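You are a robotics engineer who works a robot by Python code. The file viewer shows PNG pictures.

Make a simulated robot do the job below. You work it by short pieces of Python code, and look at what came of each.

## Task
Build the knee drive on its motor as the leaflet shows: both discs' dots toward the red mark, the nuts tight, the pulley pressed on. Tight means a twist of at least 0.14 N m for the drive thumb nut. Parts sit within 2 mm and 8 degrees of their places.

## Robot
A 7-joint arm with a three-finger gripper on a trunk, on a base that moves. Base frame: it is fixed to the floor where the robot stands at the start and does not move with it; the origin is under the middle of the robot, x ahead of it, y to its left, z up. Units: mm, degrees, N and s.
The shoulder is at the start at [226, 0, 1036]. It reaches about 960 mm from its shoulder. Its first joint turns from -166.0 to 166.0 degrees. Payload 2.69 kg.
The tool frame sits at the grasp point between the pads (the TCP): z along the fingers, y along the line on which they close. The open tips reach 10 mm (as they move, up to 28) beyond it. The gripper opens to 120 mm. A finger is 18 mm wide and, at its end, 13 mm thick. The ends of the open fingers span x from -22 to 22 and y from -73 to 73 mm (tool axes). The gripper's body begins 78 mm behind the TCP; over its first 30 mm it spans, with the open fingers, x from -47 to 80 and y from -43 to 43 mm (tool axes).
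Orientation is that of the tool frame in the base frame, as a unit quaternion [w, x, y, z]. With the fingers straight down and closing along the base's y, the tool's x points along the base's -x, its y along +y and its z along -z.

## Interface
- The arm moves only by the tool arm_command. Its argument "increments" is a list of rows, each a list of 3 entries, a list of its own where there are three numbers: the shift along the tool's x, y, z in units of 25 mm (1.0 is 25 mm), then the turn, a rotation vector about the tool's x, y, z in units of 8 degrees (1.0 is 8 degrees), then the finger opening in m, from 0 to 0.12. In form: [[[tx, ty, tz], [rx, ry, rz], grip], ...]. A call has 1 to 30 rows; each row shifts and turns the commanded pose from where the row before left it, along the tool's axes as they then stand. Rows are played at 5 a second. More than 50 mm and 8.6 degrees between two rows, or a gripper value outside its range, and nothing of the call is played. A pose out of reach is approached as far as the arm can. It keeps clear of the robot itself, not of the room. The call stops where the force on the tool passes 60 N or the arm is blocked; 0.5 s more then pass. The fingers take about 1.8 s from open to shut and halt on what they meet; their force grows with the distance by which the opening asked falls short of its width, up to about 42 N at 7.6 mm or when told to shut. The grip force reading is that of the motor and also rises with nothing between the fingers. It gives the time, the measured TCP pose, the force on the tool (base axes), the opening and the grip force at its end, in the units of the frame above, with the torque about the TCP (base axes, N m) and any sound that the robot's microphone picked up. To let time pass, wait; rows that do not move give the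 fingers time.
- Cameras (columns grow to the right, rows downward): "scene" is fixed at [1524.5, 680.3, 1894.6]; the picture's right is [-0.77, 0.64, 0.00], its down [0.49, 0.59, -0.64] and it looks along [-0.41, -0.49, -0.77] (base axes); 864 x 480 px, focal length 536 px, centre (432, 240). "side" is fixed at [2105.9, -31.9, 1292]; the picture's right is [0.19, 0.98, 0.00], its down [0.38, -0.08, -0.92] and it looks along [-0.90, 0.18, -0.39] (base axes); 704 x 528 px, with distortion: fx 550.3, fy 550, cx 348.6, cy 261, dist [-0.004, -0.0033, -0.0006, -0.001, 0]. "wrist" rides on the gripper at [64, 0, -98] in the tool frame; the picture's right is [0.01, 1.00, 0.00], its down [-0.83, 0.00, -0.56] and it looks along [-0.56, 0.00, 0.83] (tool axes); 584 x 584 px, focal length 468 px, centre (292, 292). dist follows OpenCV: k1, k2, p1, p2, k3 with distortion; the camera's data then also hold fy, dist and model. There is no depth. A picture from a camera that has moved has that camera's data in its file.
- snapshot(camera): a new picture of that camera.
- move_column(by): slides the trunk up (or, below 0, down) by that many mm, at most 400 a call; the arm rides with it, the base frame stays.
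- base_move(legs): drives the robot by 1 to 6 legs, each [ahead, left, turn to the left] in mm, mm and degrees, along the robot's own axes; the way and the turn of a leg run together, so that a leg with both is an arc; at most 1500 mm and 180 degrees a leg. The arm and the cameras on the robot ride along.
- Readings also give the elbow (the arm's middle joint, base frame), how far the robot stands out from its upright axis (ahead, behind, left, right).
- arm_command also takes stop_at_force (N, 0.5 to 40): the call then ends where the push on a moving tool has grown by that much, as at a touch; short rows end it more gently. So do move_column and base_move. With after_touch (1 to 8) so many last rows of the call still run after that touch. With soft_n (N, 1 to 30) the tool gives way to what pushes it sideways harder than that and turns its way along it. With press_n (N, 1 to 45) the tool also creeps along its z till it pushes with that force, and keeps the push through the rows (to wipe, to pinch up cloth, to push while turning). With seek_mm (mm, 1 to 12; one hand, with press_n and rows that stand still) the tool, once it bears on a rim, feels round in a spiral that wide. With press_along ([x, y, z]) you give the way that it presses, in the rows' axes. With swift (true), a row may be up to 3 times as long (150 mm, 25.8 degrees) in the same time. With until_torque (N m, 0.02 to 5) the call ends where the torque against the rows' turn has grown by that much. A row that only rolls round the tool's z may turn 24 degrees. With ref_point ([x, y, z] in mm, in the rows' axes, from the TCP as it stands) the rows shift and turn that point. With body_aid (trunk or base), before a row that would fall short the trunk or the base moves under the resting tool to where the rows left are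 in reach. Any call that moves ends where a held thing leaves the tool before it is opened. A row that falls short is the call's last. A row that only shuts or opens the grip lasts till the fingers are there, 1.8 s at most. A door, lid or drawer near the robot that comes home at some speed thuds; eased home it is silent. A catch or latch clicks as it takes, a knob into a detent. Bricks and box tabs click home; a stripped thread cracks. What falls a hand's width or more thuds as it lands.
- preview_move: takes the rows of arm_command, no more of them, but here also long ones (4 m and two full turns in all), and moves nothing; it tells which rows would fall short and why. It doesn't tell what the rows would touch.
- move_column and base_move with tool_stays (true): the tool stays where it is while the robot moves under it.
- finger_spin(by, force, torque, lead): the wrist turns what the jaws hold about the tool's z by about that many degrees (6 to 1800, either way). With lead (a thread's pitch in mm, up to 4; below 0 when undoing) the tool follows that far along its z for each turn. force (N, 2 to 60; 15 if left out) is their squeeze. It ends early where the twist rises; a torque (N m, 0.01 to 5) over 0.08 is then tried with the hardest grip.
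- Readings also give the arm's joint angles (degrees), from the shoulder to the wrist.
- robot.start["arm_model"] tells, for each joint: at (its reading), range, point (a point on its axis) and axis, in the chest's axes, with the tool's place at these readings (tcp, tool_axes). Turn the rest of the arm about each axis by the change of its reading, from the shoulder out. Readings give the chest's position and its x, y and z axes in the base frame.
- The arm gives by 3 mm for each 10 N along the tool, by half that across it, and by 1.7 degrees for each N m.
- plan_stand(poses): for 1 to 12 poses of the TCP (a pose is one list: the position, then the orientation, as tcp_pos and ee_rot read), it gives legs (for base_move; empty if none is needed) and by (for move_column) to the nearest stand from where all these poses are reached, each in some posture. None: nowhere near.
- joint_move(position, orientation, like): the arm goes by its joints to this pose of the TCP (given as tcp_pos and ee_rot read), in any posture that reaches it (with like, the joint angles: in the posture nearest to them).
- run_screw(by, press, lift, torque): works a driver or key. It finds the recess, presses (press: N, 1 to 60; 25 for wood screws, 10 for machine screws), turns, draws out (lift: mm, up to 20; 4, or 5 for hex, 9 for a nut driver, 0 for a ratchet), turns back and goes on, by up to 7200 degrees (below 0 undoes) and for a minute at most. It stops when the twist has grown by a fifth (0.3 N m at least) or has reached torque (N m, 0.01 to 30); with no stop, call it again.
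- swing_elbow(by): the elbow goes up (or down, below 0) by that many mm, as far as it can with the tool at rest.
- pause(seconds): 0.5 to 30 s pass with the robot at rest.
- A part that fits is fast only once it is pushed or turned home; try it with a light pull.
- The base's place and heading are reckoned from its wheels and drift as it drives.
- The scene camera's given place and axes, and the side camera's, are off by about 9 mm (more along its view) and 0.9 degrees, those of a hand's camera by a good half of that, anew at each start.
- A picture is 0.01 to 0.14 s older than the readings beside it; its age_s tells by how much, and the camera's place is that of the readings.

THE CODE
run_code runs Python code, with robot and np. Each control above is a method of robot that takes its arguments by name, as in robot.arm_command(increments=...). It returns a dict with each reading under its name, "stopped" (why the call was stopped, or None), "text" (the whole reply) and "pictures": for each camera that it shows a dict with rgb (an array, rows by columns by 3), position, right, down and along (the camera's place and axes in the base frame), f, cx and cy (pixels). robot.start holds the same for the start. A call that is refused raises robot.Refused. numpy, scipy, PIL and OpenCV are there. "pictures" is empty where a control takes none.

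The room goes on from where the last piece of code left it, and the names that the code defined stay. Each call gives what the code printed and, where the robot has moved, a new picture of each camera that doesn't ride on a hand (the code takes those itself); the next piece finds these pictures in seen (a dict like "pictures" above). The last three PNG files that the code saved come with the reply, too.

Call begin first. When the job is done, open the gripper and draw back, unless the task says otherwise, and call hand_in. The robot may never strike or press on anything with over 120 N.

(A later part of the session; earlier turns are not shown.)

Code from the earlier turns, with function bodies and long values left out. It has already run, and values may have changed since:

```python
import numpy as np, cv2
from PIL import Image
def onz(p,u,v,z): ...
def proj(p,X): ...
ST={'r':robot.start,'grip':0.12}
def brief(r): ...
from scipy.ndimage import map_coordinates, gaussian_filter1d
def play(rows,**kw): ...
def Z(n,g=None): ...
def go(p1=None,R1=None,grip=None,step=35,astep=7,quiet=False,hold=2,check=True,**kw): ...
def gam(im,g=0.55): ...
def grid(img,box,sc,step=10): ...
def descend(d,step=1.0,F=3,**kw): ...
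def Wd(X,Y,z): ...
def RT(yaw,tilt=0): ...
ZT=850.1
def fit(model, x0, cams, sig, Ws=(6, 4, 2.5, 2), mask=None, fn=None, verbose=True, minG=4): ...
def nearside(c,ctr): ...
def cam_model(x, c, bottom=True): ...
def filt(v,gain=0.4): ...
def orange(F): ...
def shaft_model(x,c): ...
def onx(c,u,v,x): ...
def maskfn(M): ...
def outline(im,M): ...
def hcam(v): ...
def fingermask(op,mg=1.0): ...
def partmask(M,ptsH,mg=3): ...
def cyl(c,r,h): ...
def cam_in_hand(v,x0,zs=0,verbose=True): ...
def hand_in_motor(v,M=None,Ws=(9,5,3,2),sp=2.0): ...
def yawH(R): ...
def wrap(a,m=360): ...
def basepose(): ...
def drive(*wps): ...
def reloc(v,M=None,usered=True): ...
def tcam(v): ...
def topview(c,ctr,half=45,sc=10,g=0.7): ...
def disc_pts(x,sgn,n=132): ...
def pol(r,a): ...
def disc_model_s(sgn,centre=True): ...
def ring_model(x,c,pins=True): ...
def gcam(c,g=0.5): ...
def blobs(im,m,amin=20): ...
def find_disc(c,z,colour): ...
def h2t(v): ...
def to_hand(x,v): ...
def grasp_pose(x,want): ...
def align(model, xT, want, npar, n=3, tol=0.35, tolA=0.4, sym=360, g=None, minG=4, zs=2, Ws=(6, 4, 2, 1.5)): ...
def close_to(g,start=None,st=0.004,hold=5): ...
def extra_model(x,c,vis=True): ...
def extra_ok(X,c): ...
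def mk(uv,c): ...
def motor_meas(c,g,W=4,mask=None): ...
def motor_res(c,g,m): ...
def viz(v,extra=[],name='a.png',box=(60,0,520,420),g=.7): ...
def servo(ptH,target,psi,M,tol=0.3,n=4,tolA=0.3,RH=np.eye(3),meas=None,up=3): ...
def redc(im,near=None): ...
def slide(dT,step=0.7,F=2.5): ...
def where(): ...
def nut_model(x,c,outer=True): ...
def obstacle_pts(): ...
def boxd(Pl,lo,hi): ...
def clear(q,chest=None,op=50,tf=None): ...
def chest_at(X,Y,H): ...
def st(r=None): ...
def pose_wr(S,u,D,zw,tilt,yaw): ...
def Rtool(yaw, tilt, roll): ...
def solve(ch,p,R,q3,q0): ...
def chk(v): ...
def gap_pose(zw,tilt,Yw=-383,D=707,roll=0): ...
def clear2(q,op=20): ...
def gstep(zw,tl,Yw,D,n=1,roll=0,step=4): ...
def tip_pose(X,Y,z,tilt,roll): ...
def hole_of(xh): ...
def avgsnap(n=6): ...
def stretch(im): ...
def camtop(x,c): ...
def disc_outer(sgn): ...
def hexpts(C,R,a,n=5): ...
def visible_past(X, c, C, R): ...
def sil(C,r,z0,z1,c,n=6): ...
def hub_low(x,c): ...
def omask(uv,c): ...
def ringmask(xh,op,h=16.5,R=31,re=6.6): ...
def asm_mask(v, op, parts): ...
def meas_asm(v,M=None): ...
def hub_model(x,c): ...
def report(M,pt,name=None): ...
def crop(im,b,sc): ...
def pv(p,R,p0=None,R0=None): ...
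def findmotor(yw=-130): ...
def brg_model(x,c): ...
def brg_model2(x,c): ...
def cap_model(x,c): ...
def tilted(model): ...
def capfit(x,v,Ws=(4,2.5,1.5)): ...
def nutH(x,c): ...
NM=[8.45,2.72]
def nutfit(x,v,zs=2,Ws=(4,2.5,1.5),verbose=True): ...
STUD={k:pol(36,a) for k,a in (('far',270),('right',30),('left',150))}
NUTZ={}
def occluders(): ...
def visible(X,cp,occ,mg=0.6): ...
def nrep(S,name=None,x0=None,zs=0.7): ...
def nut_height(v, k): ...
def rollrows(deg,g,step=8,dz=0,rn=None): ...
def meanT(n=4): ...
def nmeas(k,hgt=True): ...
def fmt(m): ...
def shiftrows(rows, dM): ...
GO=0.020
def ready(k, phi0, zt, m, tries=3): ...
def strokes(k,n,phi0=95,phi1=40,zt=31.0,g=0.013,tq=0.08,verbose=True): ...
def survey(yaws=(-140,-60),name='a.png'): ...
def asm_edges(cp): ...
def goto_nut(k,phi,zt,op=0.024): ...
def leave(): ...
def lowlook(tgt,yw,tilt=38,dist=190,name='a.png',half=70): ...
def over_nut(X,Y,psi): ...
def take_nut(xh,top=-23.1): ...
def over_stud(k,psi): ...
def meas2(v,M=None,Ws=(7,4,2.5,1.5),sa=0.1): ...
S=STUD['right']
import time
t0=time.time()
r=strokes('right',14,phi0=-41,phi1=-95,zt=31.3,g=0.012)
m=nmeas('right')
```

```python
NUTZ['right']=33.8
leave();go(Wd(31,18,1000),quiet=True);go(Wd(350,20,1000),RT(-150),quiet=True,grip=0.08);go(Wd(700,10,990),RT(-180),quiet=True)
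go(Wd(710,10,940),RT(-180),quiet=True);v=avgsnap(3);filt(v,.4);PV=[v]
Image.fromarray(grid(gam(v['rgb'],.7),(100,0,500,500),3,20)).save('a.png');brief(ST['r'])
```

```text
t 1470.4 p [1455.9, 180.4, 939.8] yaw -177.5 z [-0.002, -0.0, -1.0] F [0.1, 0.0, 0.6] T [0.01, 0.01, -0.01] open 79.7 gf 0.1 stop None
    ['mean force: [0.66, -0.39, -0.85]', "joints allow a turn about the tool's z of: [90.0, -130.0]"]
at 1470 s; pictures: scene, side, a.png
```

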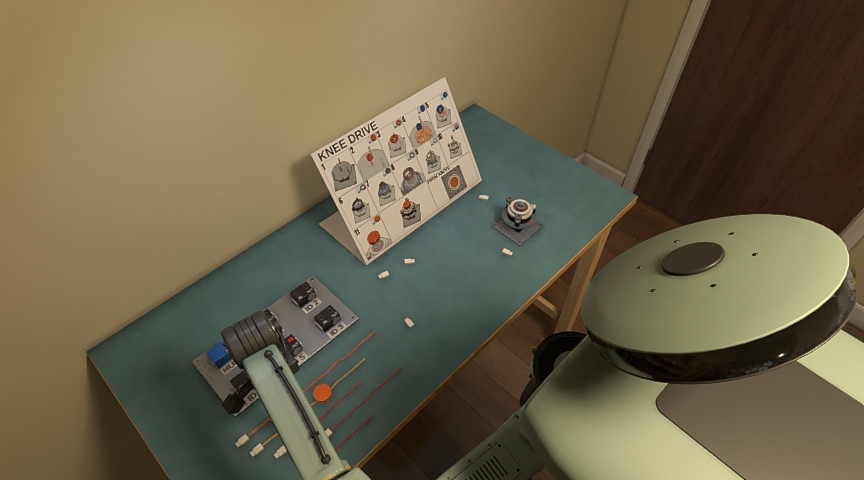

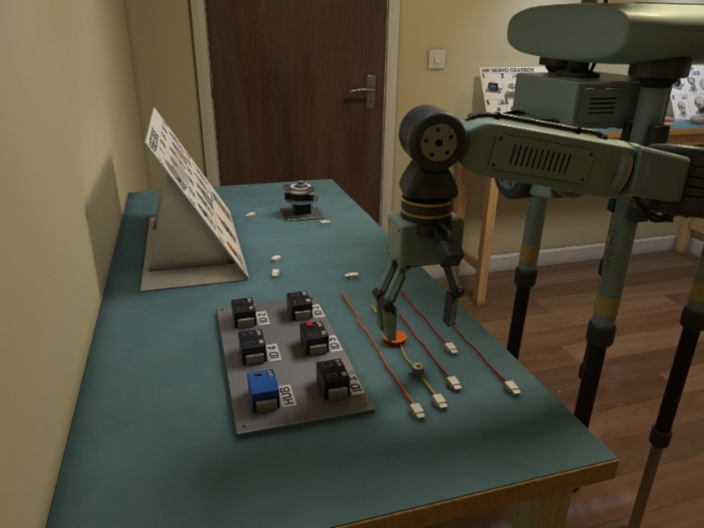

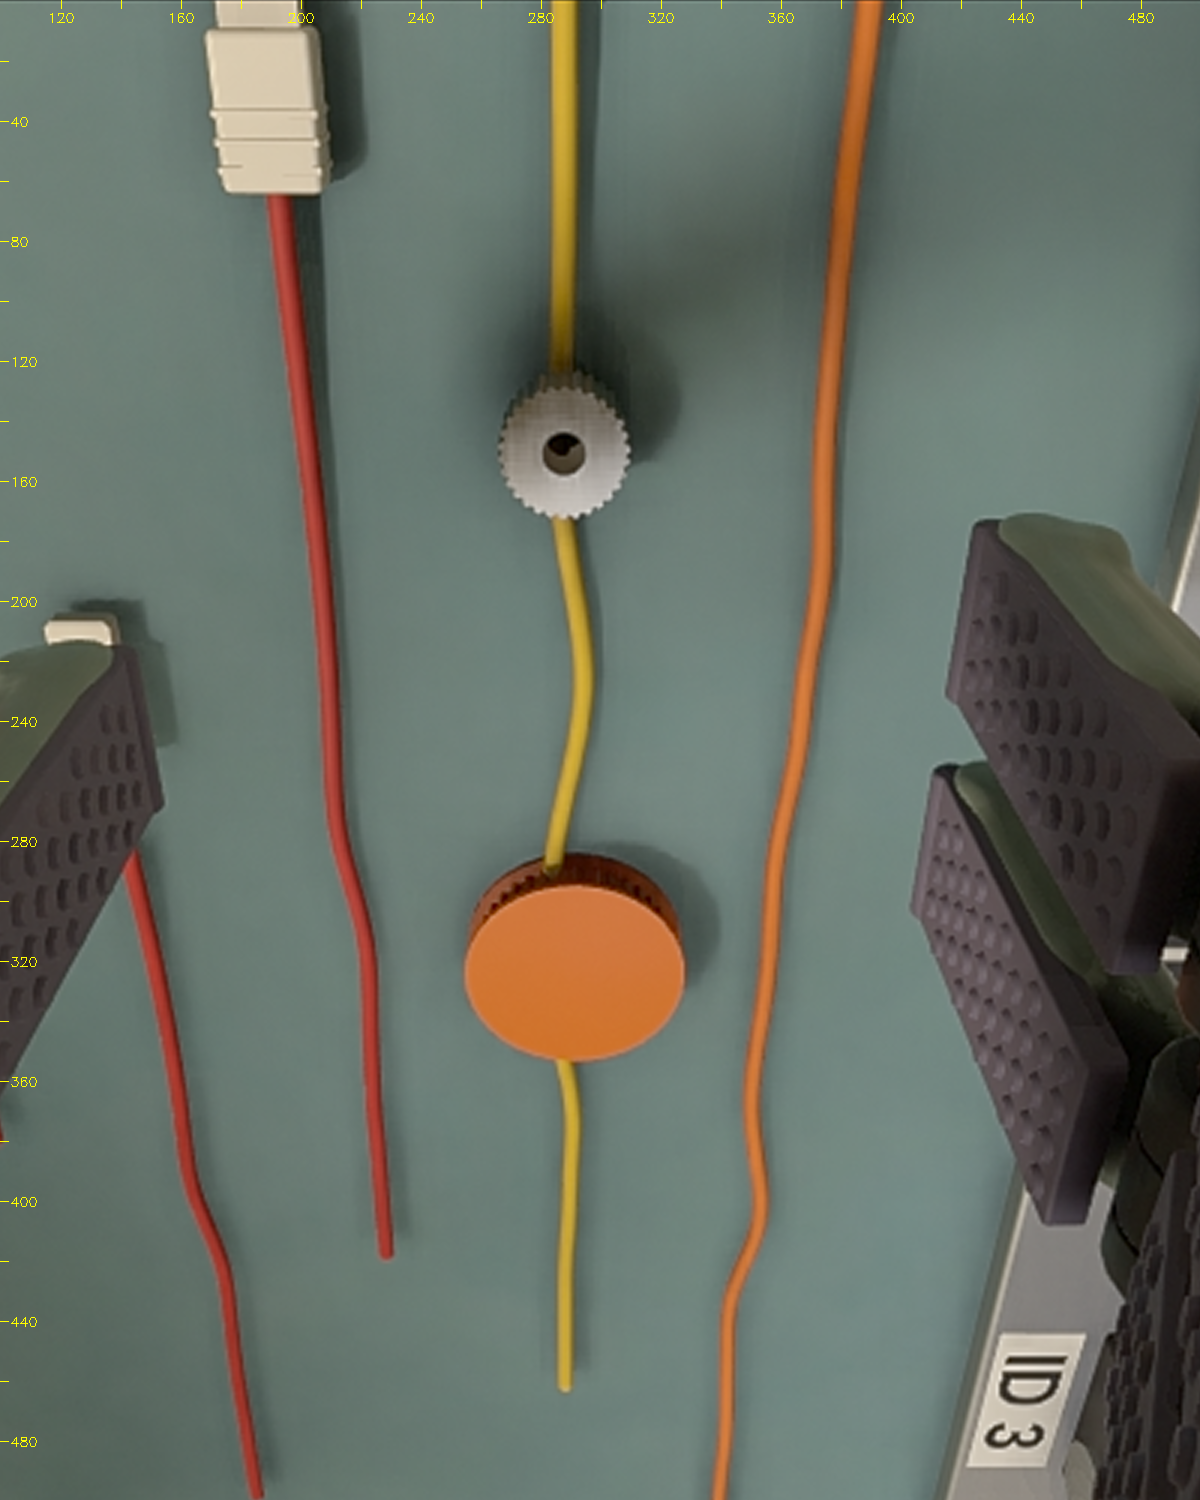

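```python
c=tcam(v);X=onz(c,287.7,150.5,ZT+11.3);print(X,onz(c,291.5,323.5,ZT+10))
xh=over_nut(X[0],X[1],-180)
```

```text
[723.1    9.09 861.4 ] [637.88   7.47 860.1 ]
in hand [   0.35    0.63  -32.93 -179.83] e [ 0.45 -0.07] 0
t 1473.3 p [1467.1, 179.8, 894.5] yaw -177.5 z [-0.002, 0.002, -1.0] F [-0.3, 0.0, 0.4] T [0.01, -0.02, -0.03] open 31.6 gf 0.1 stop None
    ['mean force: [-0.28, 0.02, -0.02]', "joints allow a turn about the tool's z of: [90.0, -210.0]"]
at 1473 s; pictures: scene, side, a.png
```

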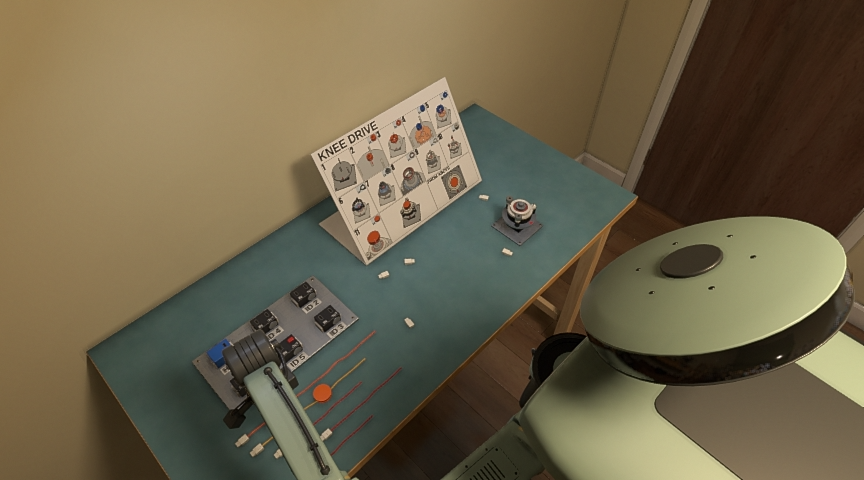

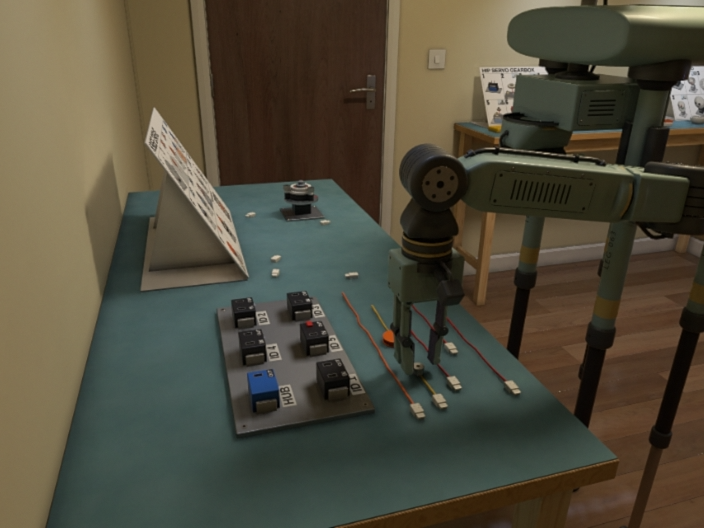

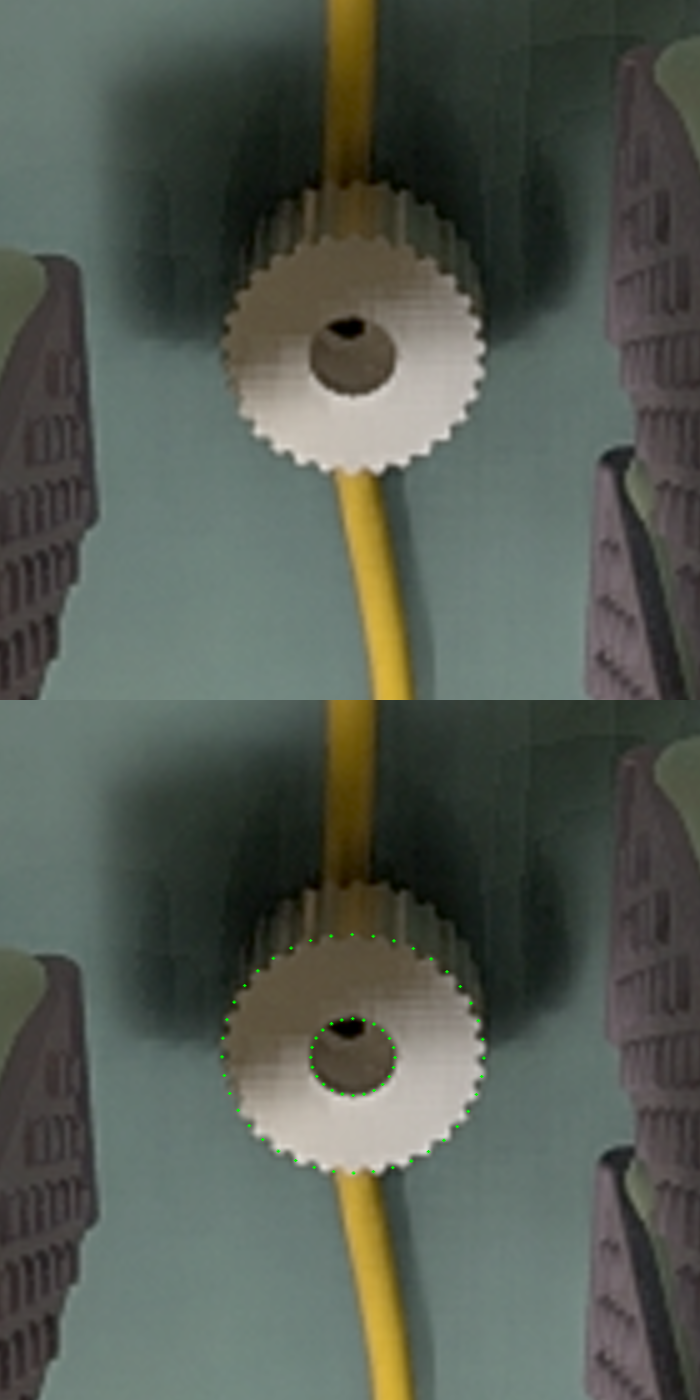

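```python
xn=take_nut(xh)
go(Wd(715,9,1000),RT(-180),quiet=True);go(Wd(350,20,1000),RT(-190),quiet=True);go(Wd(0,18,1000),RT(-205),quiet=True)
over_stud('left',-205)
```

```text
fit [   0.16   -0.09  -23.1  -179.83    8.45    2.72] inl 51 / 64 of 64 med 0.35 px
t 1478.7 p [1466.1, 180.2, 884.4] yaw -177.5 z [0.004, -0.002, -1.0] F [-0.3, -0.5, -0.8] T [-0.01, 0.04, -0.01] open 15.2 gf 20.1 stop None
    ['mean force: [-0.04, 0.0, -0.08]', "joints allow a turn about the tool's z of: [90.0, -240.0]"]
fit [  0.48   0.98 -23.11   0.     8.45   2.72] inl 38 / 46 of 64 med 0.43 px
fit [  0.55   0.86 -23.15   0.     8.45   2.72] inl 40 / 47 of 64 med 0.32 px
t 1481.5 p [1467.5, 179.7, 924.0] yaw -177.5 z [0.004, -0.002, -1.0] F [0.0, -0.1, 0.1] T [0.0, 0.0, -0.02] open 15.2 gf 20.3 stop None
    ['mean force: [0.21, 0.44, -0.13]', "joints allow a turn about the tool's z of: [90.0, -160.0]"]
0 err [ 0.07 -0.76  4.33] ang [-0.12 -0.12 -0.19] (168, 173, 0.13, 'A') F [-0.6, -0.4, 0.0]
1 err [-0.04 -0.85 -0.06] ang [-0.13 -0.16 -0.21] (168, 170, 0.11, 'A') F [0.5, -0.9, -0.2]
2 err [-0.14  0.5   0.18] ang [-0.11 -0.15 -0.21] (165, 168, 0.12, 'A') F [-0.5, -0.3, -0.7]
3 err [ 0.03  0.16 -0.18] ang [-0.1  -0.18 -0.21] (167, 169, 0.13, 'A') F [0.2, -0.3, 0.3]
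at 1496 s; pictures: scene, side, b.png, a.png
```

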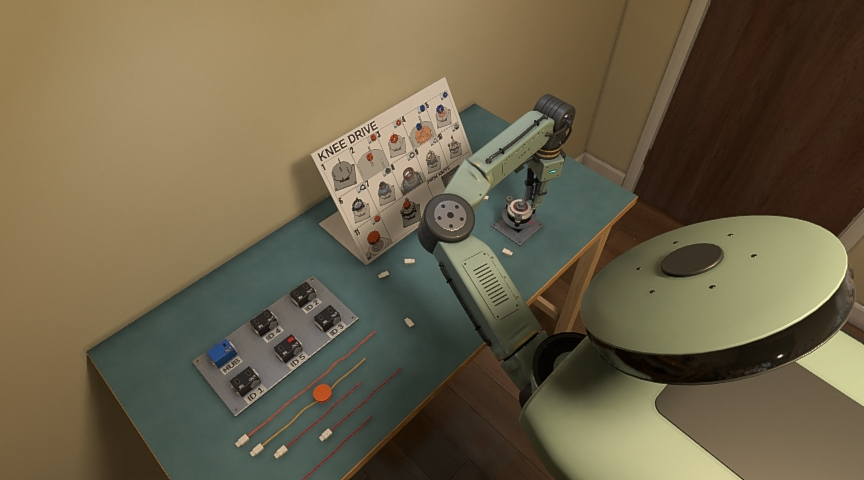

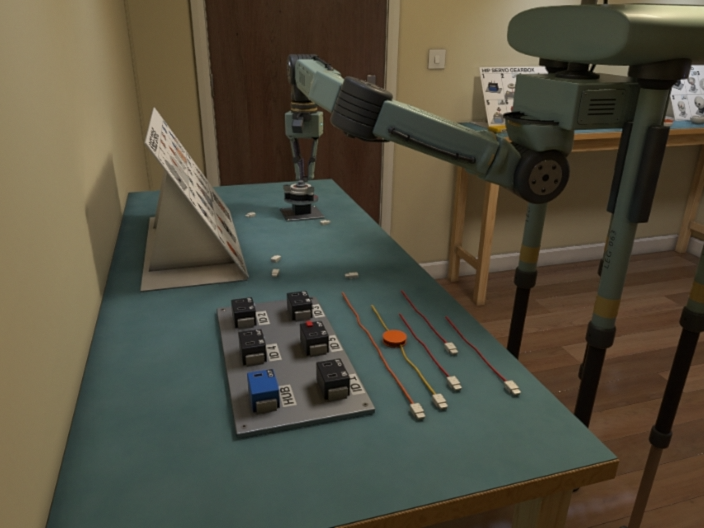

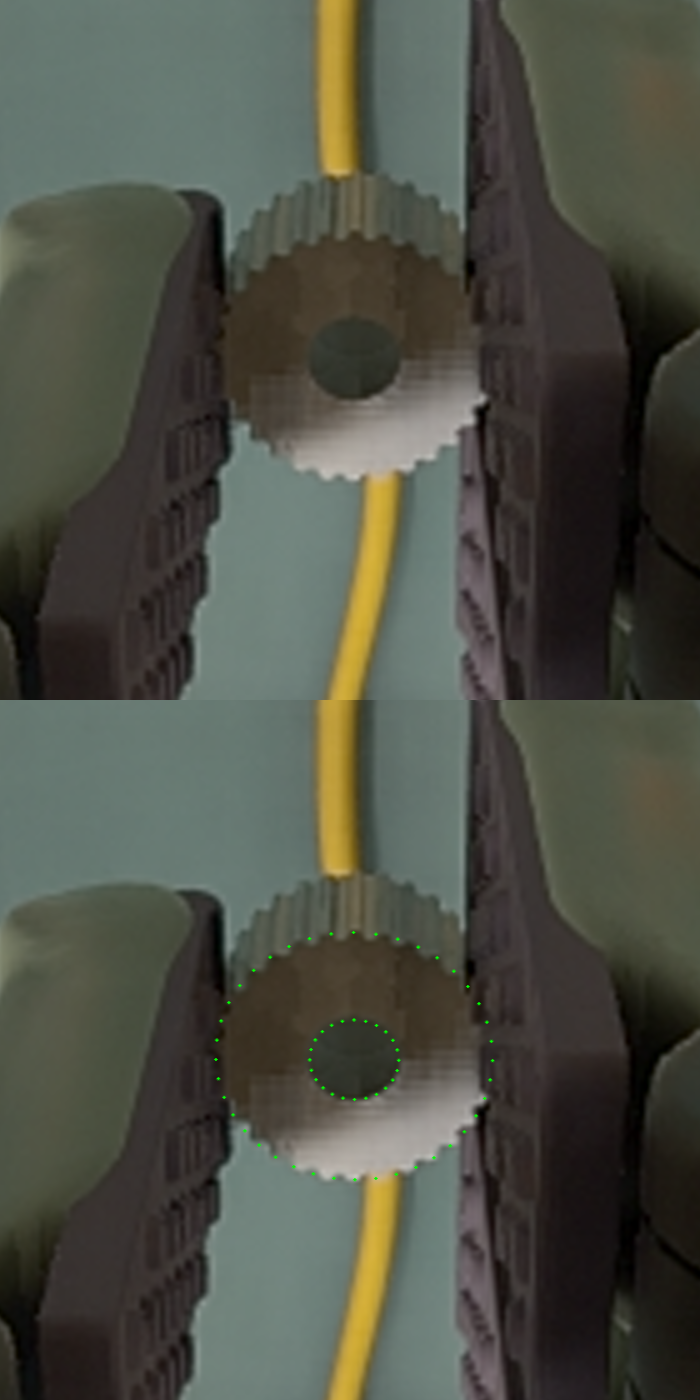

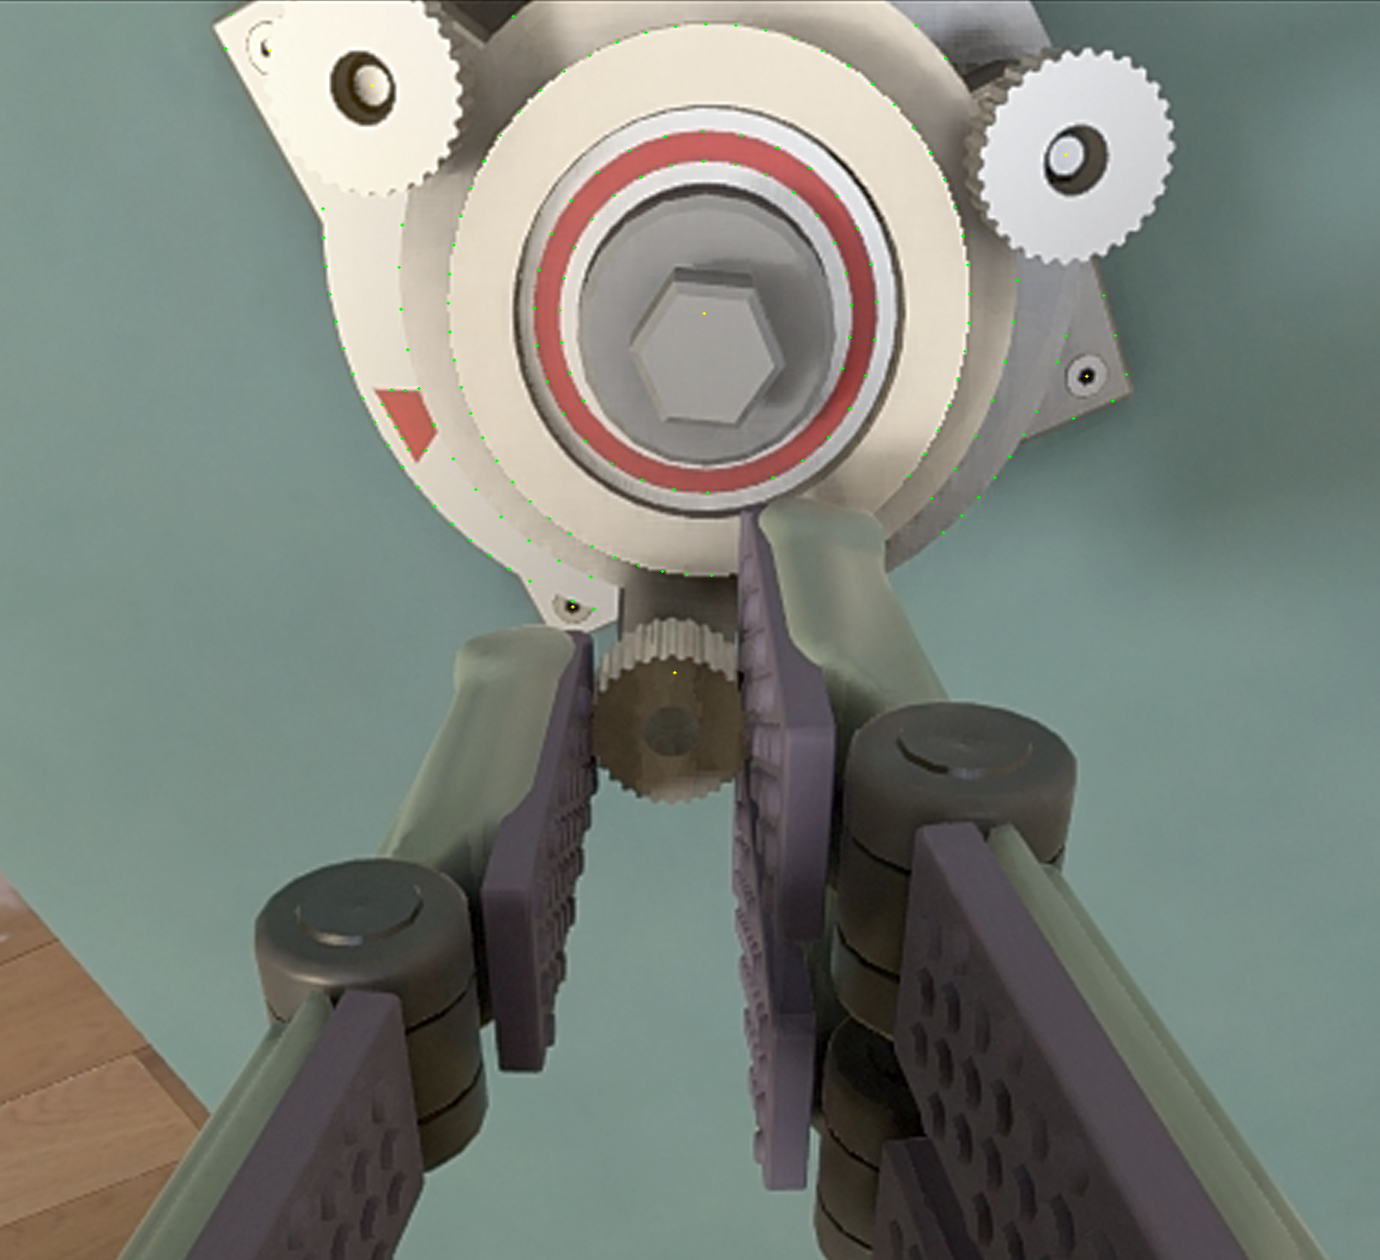

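```python
S=STUD['left']
r=descend(8.0,0.6,3);brief(r);o=nrep(S,'a.png',zs=0.2)
if o[4][2]<37.2:
    r=play(rollrows(55,0.011,6,rn=np.array([-0.55,0.86,0])),until_torque=0.08);brief(r);ST['turn']=55;NUTZ['left']=36.7
    r=strokes('left',12,phi0=95,phi1=41,zt=31.5,g=0.012);m=nmeas('left');print(fmt(m));viz(m['v'])
```

```text
t 1499.3 p [713.1, 153.7, 953.1] yaw 157.4 z [0.002, -0.0, -1.0] F [0.8, 0.0, -0.1] T [-0.03, 0.01, 0.0] open 15.2 gf 20.1 stop stopped in row 14: the force on the tool changed by as much as was asked; the commanded pose now lies on the row's line, as far along as the tool got
    ["joints allow a turn about the tool's z of: [150.0, -200.0]", "stopped in row 14: the force on the tool changed by as much as was asked; the commanded pose now lies on the row's line, as far along as the tool got"]
tips 31.73 hand [0.54 0.74] psi 154.8 tilt [-0.11  0.14] nutH [  1.43   0.87 -25.15] nut top [-1.13  0.57 34.58] (159, 161, 0.13, '') F [0.8, 0.0, -0.1] T [-0.03, 0.01, 0.0] op 15.2 20.1 stopped in row 14: the force on the tool
t 1501.7 p [713.5, 153.2, 953.0] yaw 102.6 z [0.004, 0.002, -1.0] F [0.6, 2.8, 0.4] T [0.07, -0.11, 0.05] open 15.2 gf 19.6 stop None
    ["joints allow a turn about the tool's z of: [90.0, -250.0]"]
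e [ 0.25 -0.29] tips 32.02 phi 95.2 nut 35.36 q (159, 161, 0.13, 'A') | op 16.0 15.9 16.0 F [0.2, 0.0, -0.2] T [-0.01, -0.01, -0.02] turn 109 None
e [0.28 0.26] tips 31.82 phi 95.0 nut 35.43 q (160, 163, 0.14, 'A') | op 15.2 15.7 15.2 F [0.6, 1.1, -0.5] T [-0.04, -0.02, -0.01] turn 163 None
e [0.08 0.3 ] tips 31.58 phi 95.0 nut 35.28 q (133, 159, 0.16, '') | op 16.1 16.0 16.1 F [0.7, 0.0, -0.4] T [0.04, -0.05, 0.0] turn 218 None
e [ 0.17 -0.16] tips 31.21 phi 95.2 nut 34.32 q (129, 160, 0.19, 'A') | op 15.1 13.2 15.1 F [-1.5, 1.1, 0.0] T [0.02, 0.04, 0.0] turn 272 None
e [-0.15 -0.44] tips 31.21 phi 95.1 nut 34.92 q (159, 159, 0.14, 'A') | op 16.3 16.1 16.3 F [0.4, 0.1, 0.4] T [-0.01, -0.07, -0.02] turn 326 None
e [ 0.45 -0.23] tips 31.11 phi 95.2 nut 34.40 q (128, 158, 0.17, '') | op 15.3 12.4 15.3 F [2.0, 2.6, -0.9] T [0.05, -0.03, 0.03] turn 380 None
e [-0.13  0.28] tips 31.34 phi 95.2 nut 34.48 q (159, 163, 0.12, 'A') | op 15.8 16.2 15.8 F [0.6, 0.4, 0.4] T [0.01, -0.02, 0.02] turn 434 None
e [0.16 0.12] tips 31.62 phi 95.0 nut 34.88 q (160, 163, 0.12, 'A') | op 15.3 15.9 15.3 F [-0.6, -1.2, 2.0] T [-0.02, -0.01, 0.03] turn 488 None
e [ 0.05 -0.1 ] tips 31.61 phi 95.1 nut 34.49 q (159, 161, 0.13, 'A') | op 16.1 14.7 16.1 F [0.3, -0.4, 1.1] T [-0.05, -0.03, 0.01] turn 542 None
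e [0.09 0.38] tips 31.81 phi 95.0 nut 34.17 q (130, 161, 0.2, 'A') | op 15.2 13.1 15.2 F [0.2, -0.5, 0.1] T [0.02, 0.01, 0.01] turn 596 None
e [-0.5 -0.5] tips 31.09 phi 95.0 nut 34.25 q (163, 164, 0.14, 'A') | op 16.0 16.0 16.0 F [2.4, 2.8, -0.1] T [0.08, -0.09, 0.05] turn 650 None
e [0.29 0.33] tips 31.16 phi 94.9 nut 34.03 q (131, 160, 0.2, 'A') | op 15.1 14.9 15.1 F [0.7, -0.6, 0.1] T [-0.03, 0.05, -0.01] turn 704 None
e [ 0.23 -0.44] tips 31.27 phi 41.1 nut 35.35 q (163, 171, 0.14, 'A')
at 1594 s; pictures: scene, side, a.png
```

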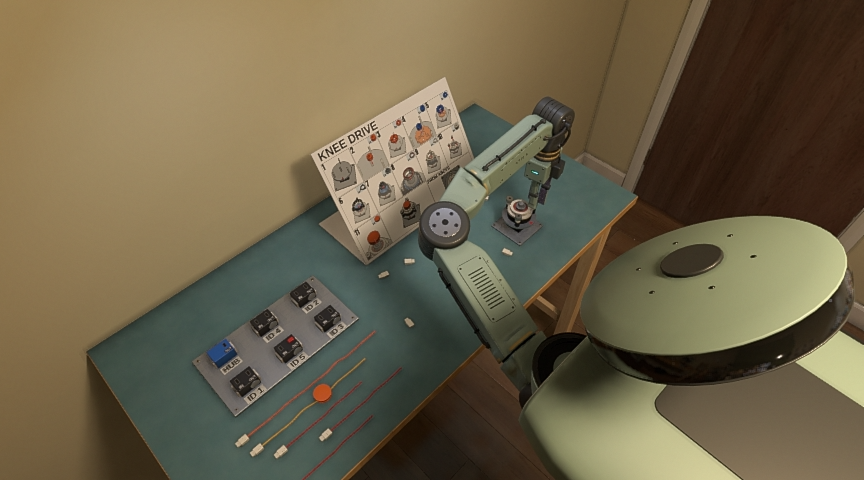

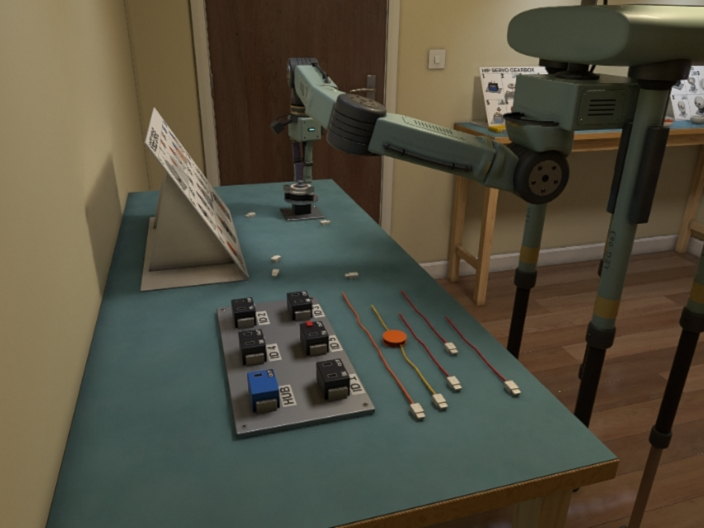

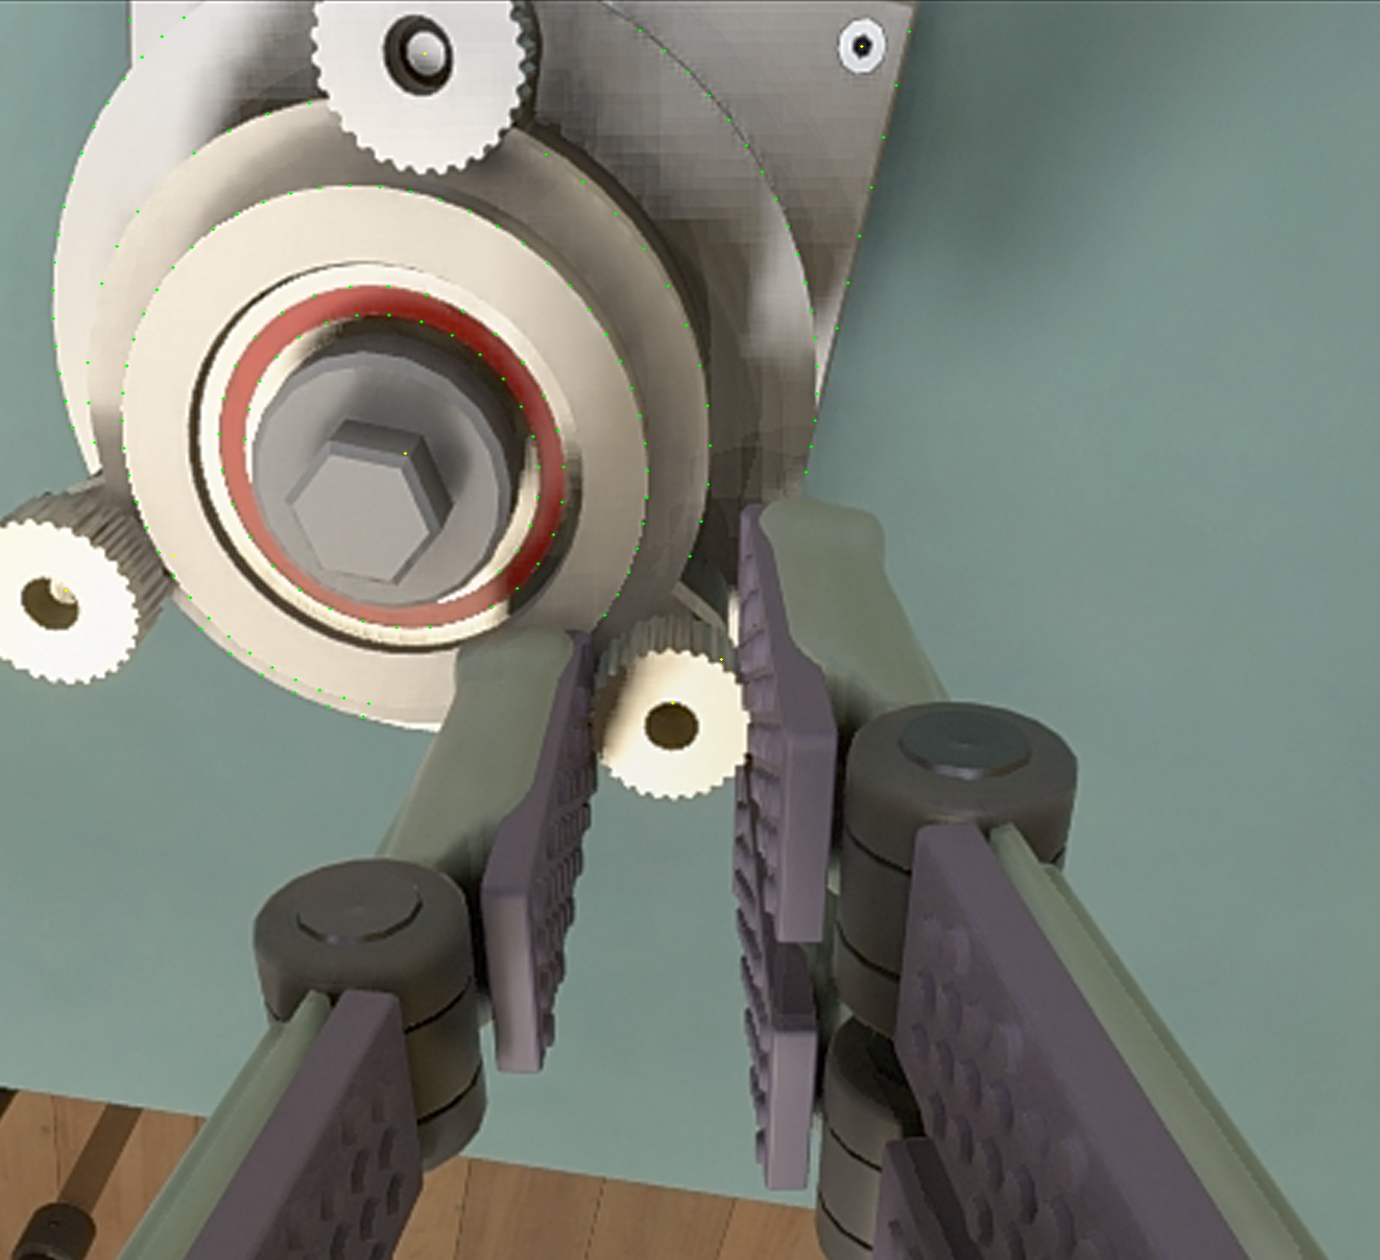

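```python
r=strokes('left',15,phi0=95,phi1=41,zt=31.3,g=0.012);m=nmeas('left');print(fmt(m));viz(m['v'])
```

```text
e [-0.16  0.04] tips 31.68 phi 95.2 nut 33.31 q (131, 159, 0.18, 'A') | op 16.1 14.8 16.1 F [3.2, 1.8, 0.1] T [0.04, -0.06, 0.0] turn 759 None
e [-0.49 -0.11] tips 31.82 phi 95.3 nut 34.05 q (137, 160, 0.21, 'A') | op 15.0 15.2 15.0 F [-0.3, 0.3, -0.6] T [-0.02, 0.01, 0.03] turn 813 None
e [-0.45 -0.01] tips 31.03 phi 95.5 nut 33.51 q (132, 159, 0.17, 'A') | op 15.9 16.4 15.9 F [-1.1, 2.3, -0.7] T [0.04, 0.02, -0.01] turn 868 None
e [-0.03 -0.18] tips 30.83 phi 95.3 nut 32.73 q (159, 162, 0.14, 'A') | op 15.0 15.6 15.0 F [0.0, 0.7, 1.5] T [0.09, -0.01, 0.01] turn 923 None
e [-0.2   0.42] tips 30.94 phi 95.3 nut 33.54 q (130, 158, 0.16, '') | op 16.0 14.4 16.0 F [0.3, 0.1, -0.4] T [0.01, 0.02, -0.01] turn 977 None
e [ 0.36 -0.25] tips 30.99 phi 95.3 nut 32.88 q (129, 161, 0.19, 'A') | op 15.5 12.6 15.5 F [2.6, 2.1, -0.2] T [-0.01, -0.06, -0.03] turn 1031 None
e [-0.27 -0.16] tips 30.95 phi 94.9 nut 33.79 q (165, 165, 0.14, 'A') | op 15.8 16.0 15.8 F [0.6, -0.2, 0.2] T [-0.01, -0.01, 0.03] turn 1085 None
e [-0.59 -0.02] tips 30.97 phi 95.0 nut 33.01 q (159, 162, 0.12, 'A') | op 15.4 15.2 15.4 F [2.3, 2.3, -0.7] T [0.06, -0.09, -0.01] turn 1139 None
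e [-0.19  0.38] tips 31.45 phi 94.9 nut 33.00 q (129, 158, 0.2, '') | op 15.9 16.0 15.9 F [3.1, 2.5, -0.1] T [0.05, -0.1, 0.0] turn 1193 None
e [ 0.13 -0.19] tips 31.67 phi 95.1 nut 32.91 q (159, 162, 0.12, '') | op 15.1 13.1 15.1 F [-0.1, -0.1, -0.8] T [-0.05, -0.04, 0.01] turn 1247 None
e [-0.17 -0.13] tips 30.96 phi 95.2 nut 32.59 q (157, 160, 0.13, '') | op 15.9 16.2 15.9 F [0.6, 0.1, 0.0] T [0.02, -0.01, -0.05] turn 1302 None
e [ 0.36 -0.35] tips 31.08 phi 95.0 nut 32.86 q (134, 159, 0.2, 'A') | op 15.0 15.5 15.0 F [0.6, -0.3, -0.5] T [-0.03, -0.02, 0.0] turn 1356 None
e [0.07 0.02] tips 31.09 phi 95.5 nut 32.59 q (158, 162, 0.13, '') | op 15.9 16.6 15.6 F [-0.2, 0.5, 0.3] T [-0.03, 0.0, -0.03] turn 1397 stopped in row 6: the torque grew by the amount asked; the commanded p
e [ 0.06 -0.04] tips 31.25 phi 53.8 nut 34.14 q (132, 164, 0.19, 'A')
at 1688 s; pictures: scene, side, a.png
```

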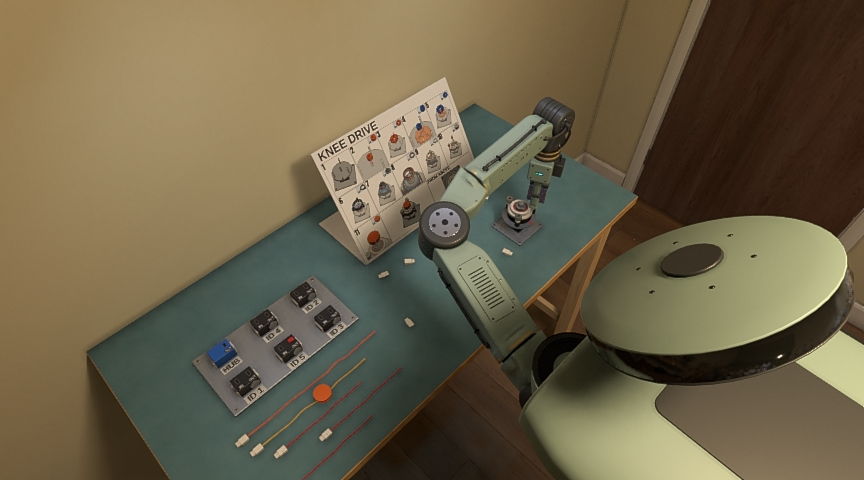

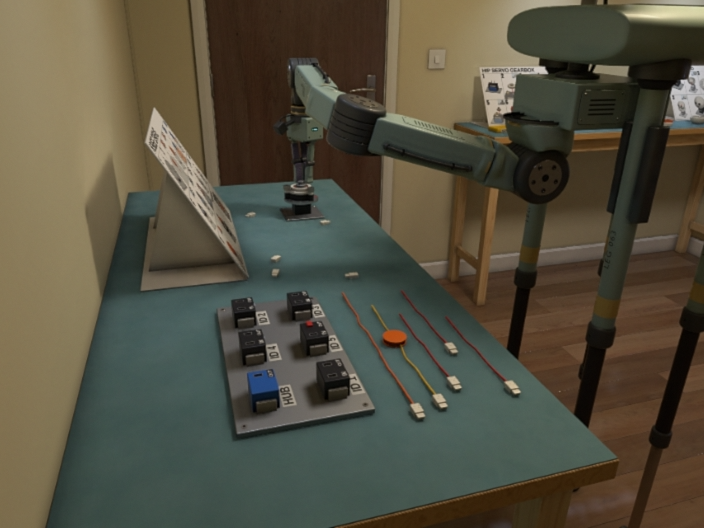

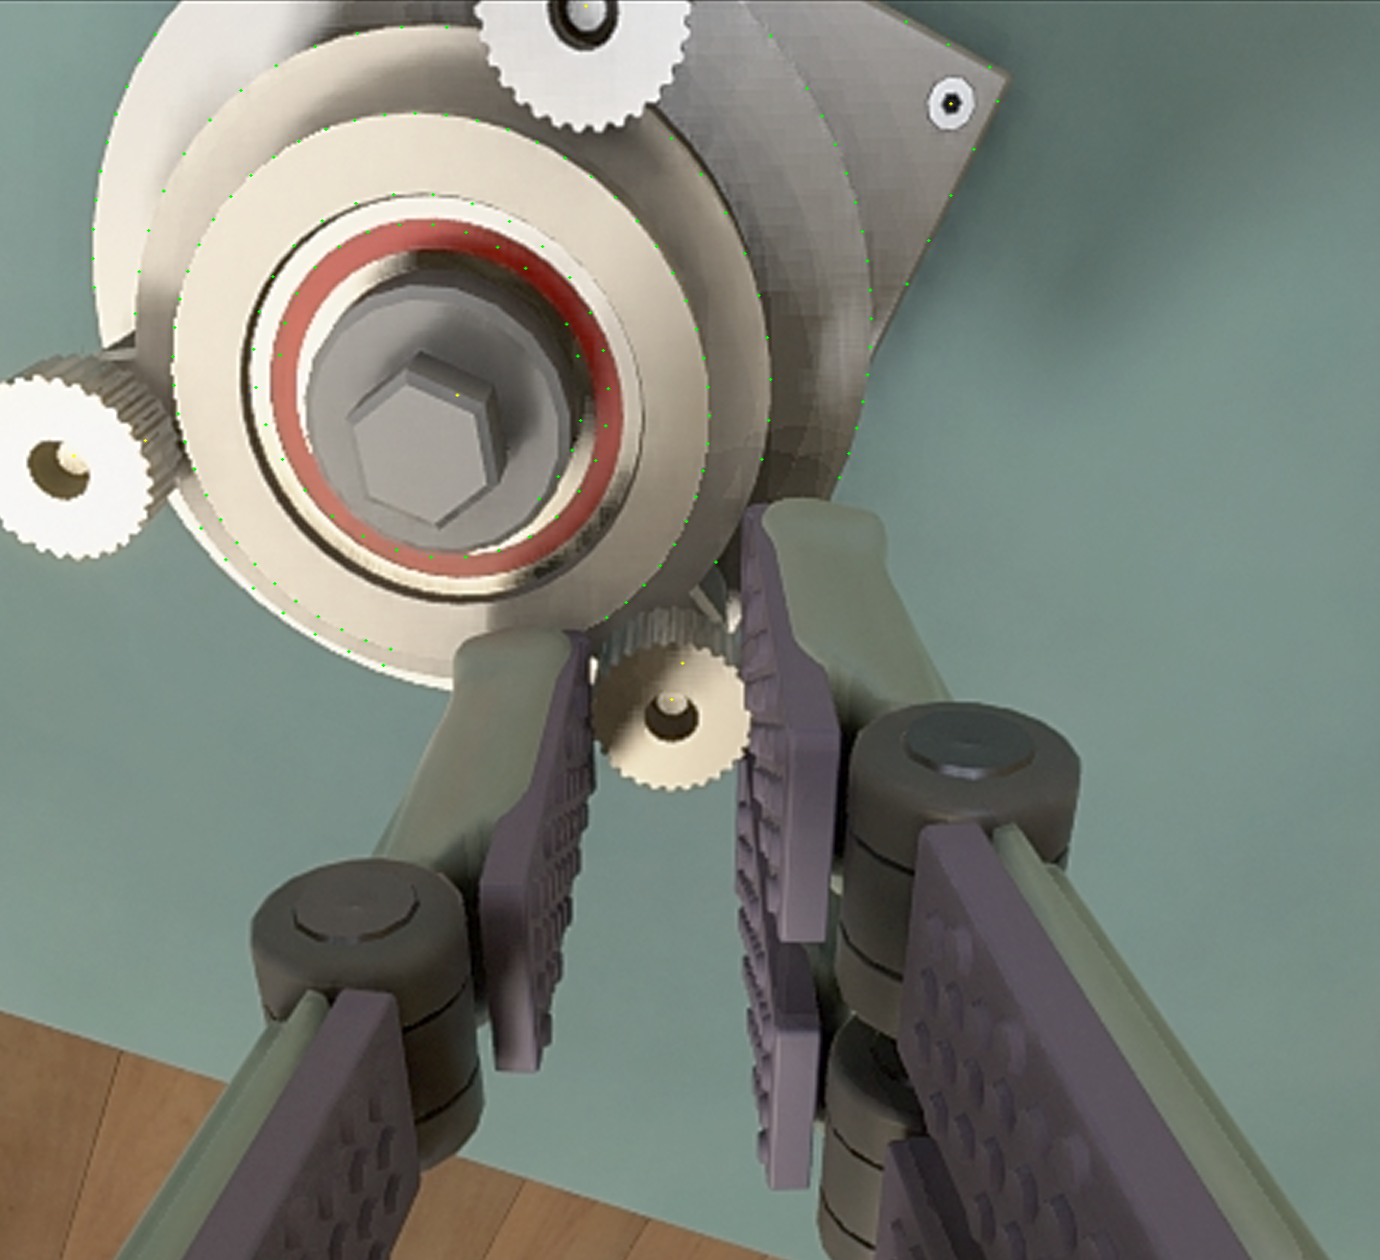

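```python
def knurl(v,k,N=None,z=33.85):
    # phase of the knurl (degrees, motor frame) from the rim of the nut's top
    c=v['c'];img=v['rgb'].astype(np.float32);C=STUD[k]+[0,0,z];mk=maskfn(fingermask(v['r']['opening'],0.5))
    x=fit(nut_model,list(C)+[0]+NM,[gcam(dict(c,rgb=v['rgb']),.6)],[.4,.4,0,0,0,0],Ws=(2,1.5),mask=mk,minG=2.5,verbose=False);C=x[:3]
    b=nearside(c,C);a=b+180+np.arange(-55,55.1,0.5);pr=0
    for r_ in (8.35,8.55): uv=proj(c,C+np.array([pol(r_,t) for t in a]));pr=pr+np.stack([map_coordinates(img[...,j],[uv[:,1],uv[:,0]],order=3) for j in range(3)],1)
    ins=proj(c,C+np.array([pol(7.3,t) for t in a]));out=proj(c,C+np.array([pol(9.7,t) for t in a]))
    S_=lambda uv:gaussian_filter1d(np.stack([map_coordinates(img[...,j],[uv[:,1],uv[:,0]],order=1) for j in range(3)],1),12,axis=0)
    d=S_(ins)-S_(out);s=((pr-gaussian_filter1d(pr,12,axis=0))*d).sum(1)*np.hanning(len(a))*mk(uv)
    F=lambda n:(s*np.exp(1j*n*np.radians(a))).sum()
    if N is None: return {n:int(abs(F(n))) for n in range(24,40,2)}
    return (np.degrees(np.angle(F(N)))/N)%(360/N)
v=m['v'];print(knurl(v,'left'))
NUTZ['left']=33.85
play(Z(1,0.0168)+Z(3,GO));m=nmeas('left',False);m=ready('left',72,30.9,m);NUTZ['left']=33.85;print(fmt(m),knurl(m['v'],'left'))
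```

```text
{24: 176415, 26: 690701, 28: 1541153, 30: 2038506, 32: 1717999, 34: 869305, 36: 172030, 38: 98303}
e [-0.18 -0.08] tips 31.15 phi 72.1 nut 34.13 q (137, 166, 0.19, 'A') {24: 71687, 26: 227837, 28: 455847, 30: 574881, 32: 479538, 34: 249224, 36: 62118, 38: 27431}
at 1690 s; pictures: scene, side
```

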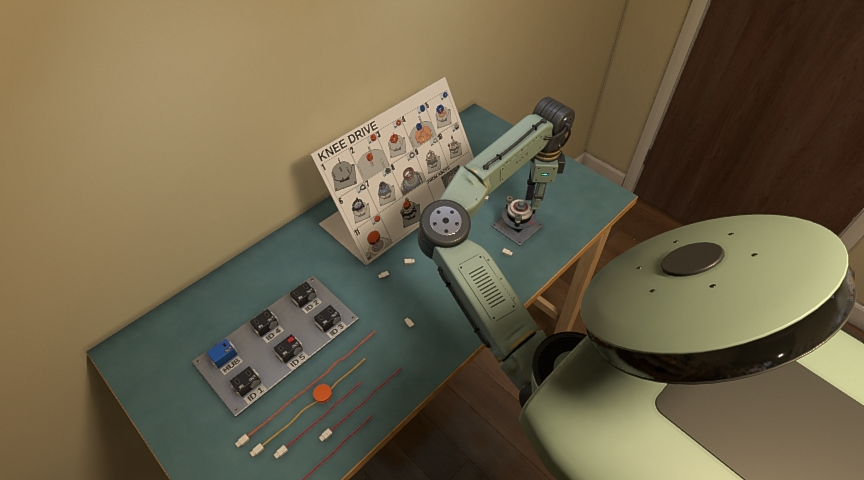

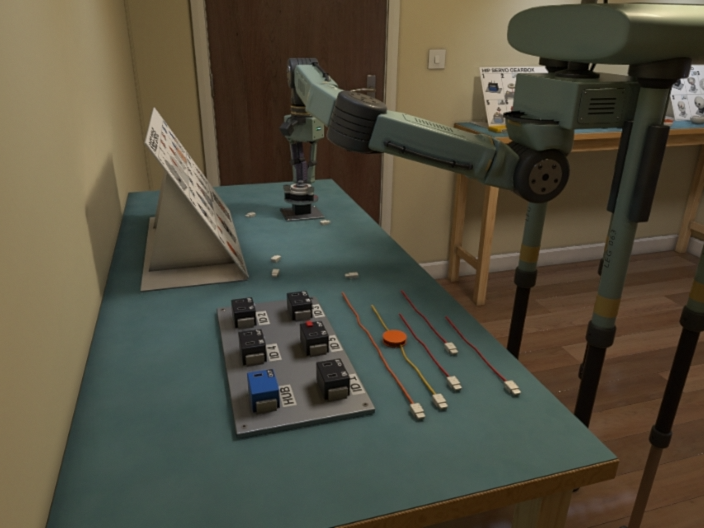

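```python
def sounds(r): return [l for l in r['text'].split('\n') if any(w in l for w in ('sound','heard','click','crack','thud'))]
def tread(k,n=5):
    r0=ST['r'];Ts=[r0['torque'][2]];Fs=[r0['force']];snd=sounds(r0)
    for i in range(n):
        r=play(Z(1,ST['grip']));Ts.append(r['torque'][2]);Fs.append(r['force']);snd+=sounds(r)
    m=nmeas(k,False);ph=knurl(m['v'],k,30)
    print('phi %.1f knurl %.1f tips %.2f'%(m['phi'],ph,m['e'][2]),'e',m['e'][:2],'Tz',Ts,'mean %.3f'%np.mean(Ts),'F',np.mean(Fs,0),'op',r['opening'],r['grip_force'],r0['stopped'] and r0['stopped'][:50],snd)
    return np.mean(Ts),m,ph
GH=0.006
tread('left');play(Z(2,0.013)+Z(2,0.0095)+Z(3,GH));t,m,ph=tread('left')
for i in range(8):
    r=play(rollrows(3,GH,1.5),until_torque=0.24);t,m,ph=tread('left')
    if t>0.19 or r['stopped']: break
viz(m['v'])
```

```text
phi 71.9 knurl 5.3 tips 31.15 e [-0.39 -0.06] Tz [-0.02, 0.01, 0.0, -0.03, 0.0, 0.04] mean 0.000 F [-0.27  0.15 -0.13] op 20.5 0.0 None []
phi 72.1 knurl 4.4 tips 31.01 e [ 0.3  -0.21] Tz [-0.01, 0.04, 0.04, 0.01, 0.03, 0.03] mean 0.023 F [ 0.22 -0.08  0.27] op 15.3 25.9 None []
phi 69.2 knurl 1.5 tips 30.97 e [ 0.26 -0.19] Tz [0.06, 0.03, 0.04, 0.06, 0.06, -0.01] mean 0.040 F [ 2.22 -1.38 -0.02] op 15.3 26.5 None []
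phi 66.2 knurl 10.8 tips 30.99 e [ 0.26 -0.23] Tz [0.07, 0.06, 0.04, 0.03, 0.03, 0.02] mean 0.042 F [ 1.7  -1.63  0.1 ] op 15.3 26.1 None []
phi 63.1 knurl 7.6 tips 31.01 e [ 0.24 -0.29] Tz [0.08, 0.08, 0.02, 0.02, 0.06, 0.01] mean 0.045 F [ 0.03 -0.32  0.35] op 15.3 26.2 None []
phi 60.1 knurl 4.6 tips 31.07 e [ 0.22 -0.25] Tz [0.05, 0.05, 0.05, 0.04, 0.04, 0.03] mean 0.043 F [-0.   -0.   -0.15] op 15.3 26.3 None []
phi 57.1 knurl 1.6 tips 31.03 e [ 0.34 -0.38] Tz [0.1, 0.06, 0.09, 0.07, 0.01, 0.05] mean 0.063 F [ 2.03 -1.75 -0.  ] op 15.3 26.2 None []
phi 54.0 knurl 10.5 tips 31.04 e [ 0.24 -0.32] Tz [0.11, 0.05, 0.03, 0.01, 0.02, 0.06] mean 0.047 F [ 1.95 -2.05 -0.13] op 15.3 26.0 None []
phi 51.2 knurl 7.7 tips 30.97 e [ 0.24 -0.42] Tz [0.09, 0.04, 0.06, 0.03, 0.03, 0.07] mean 0.053 F [ 1.65 -2.33 -0.32] op 15.3 26.0 None []
phi 48.1 knurl 4.4 tips 30.94 e [ 0.26 -0.31] Tz [0.13, 0.11, 0.06, 0.05, 0.03, 0.04] mean 0.070 F [ 2.55 -1.92 -0.25] op 15.3 27.4 None []
at 1713 s; pictures: scene, side, a.png
```

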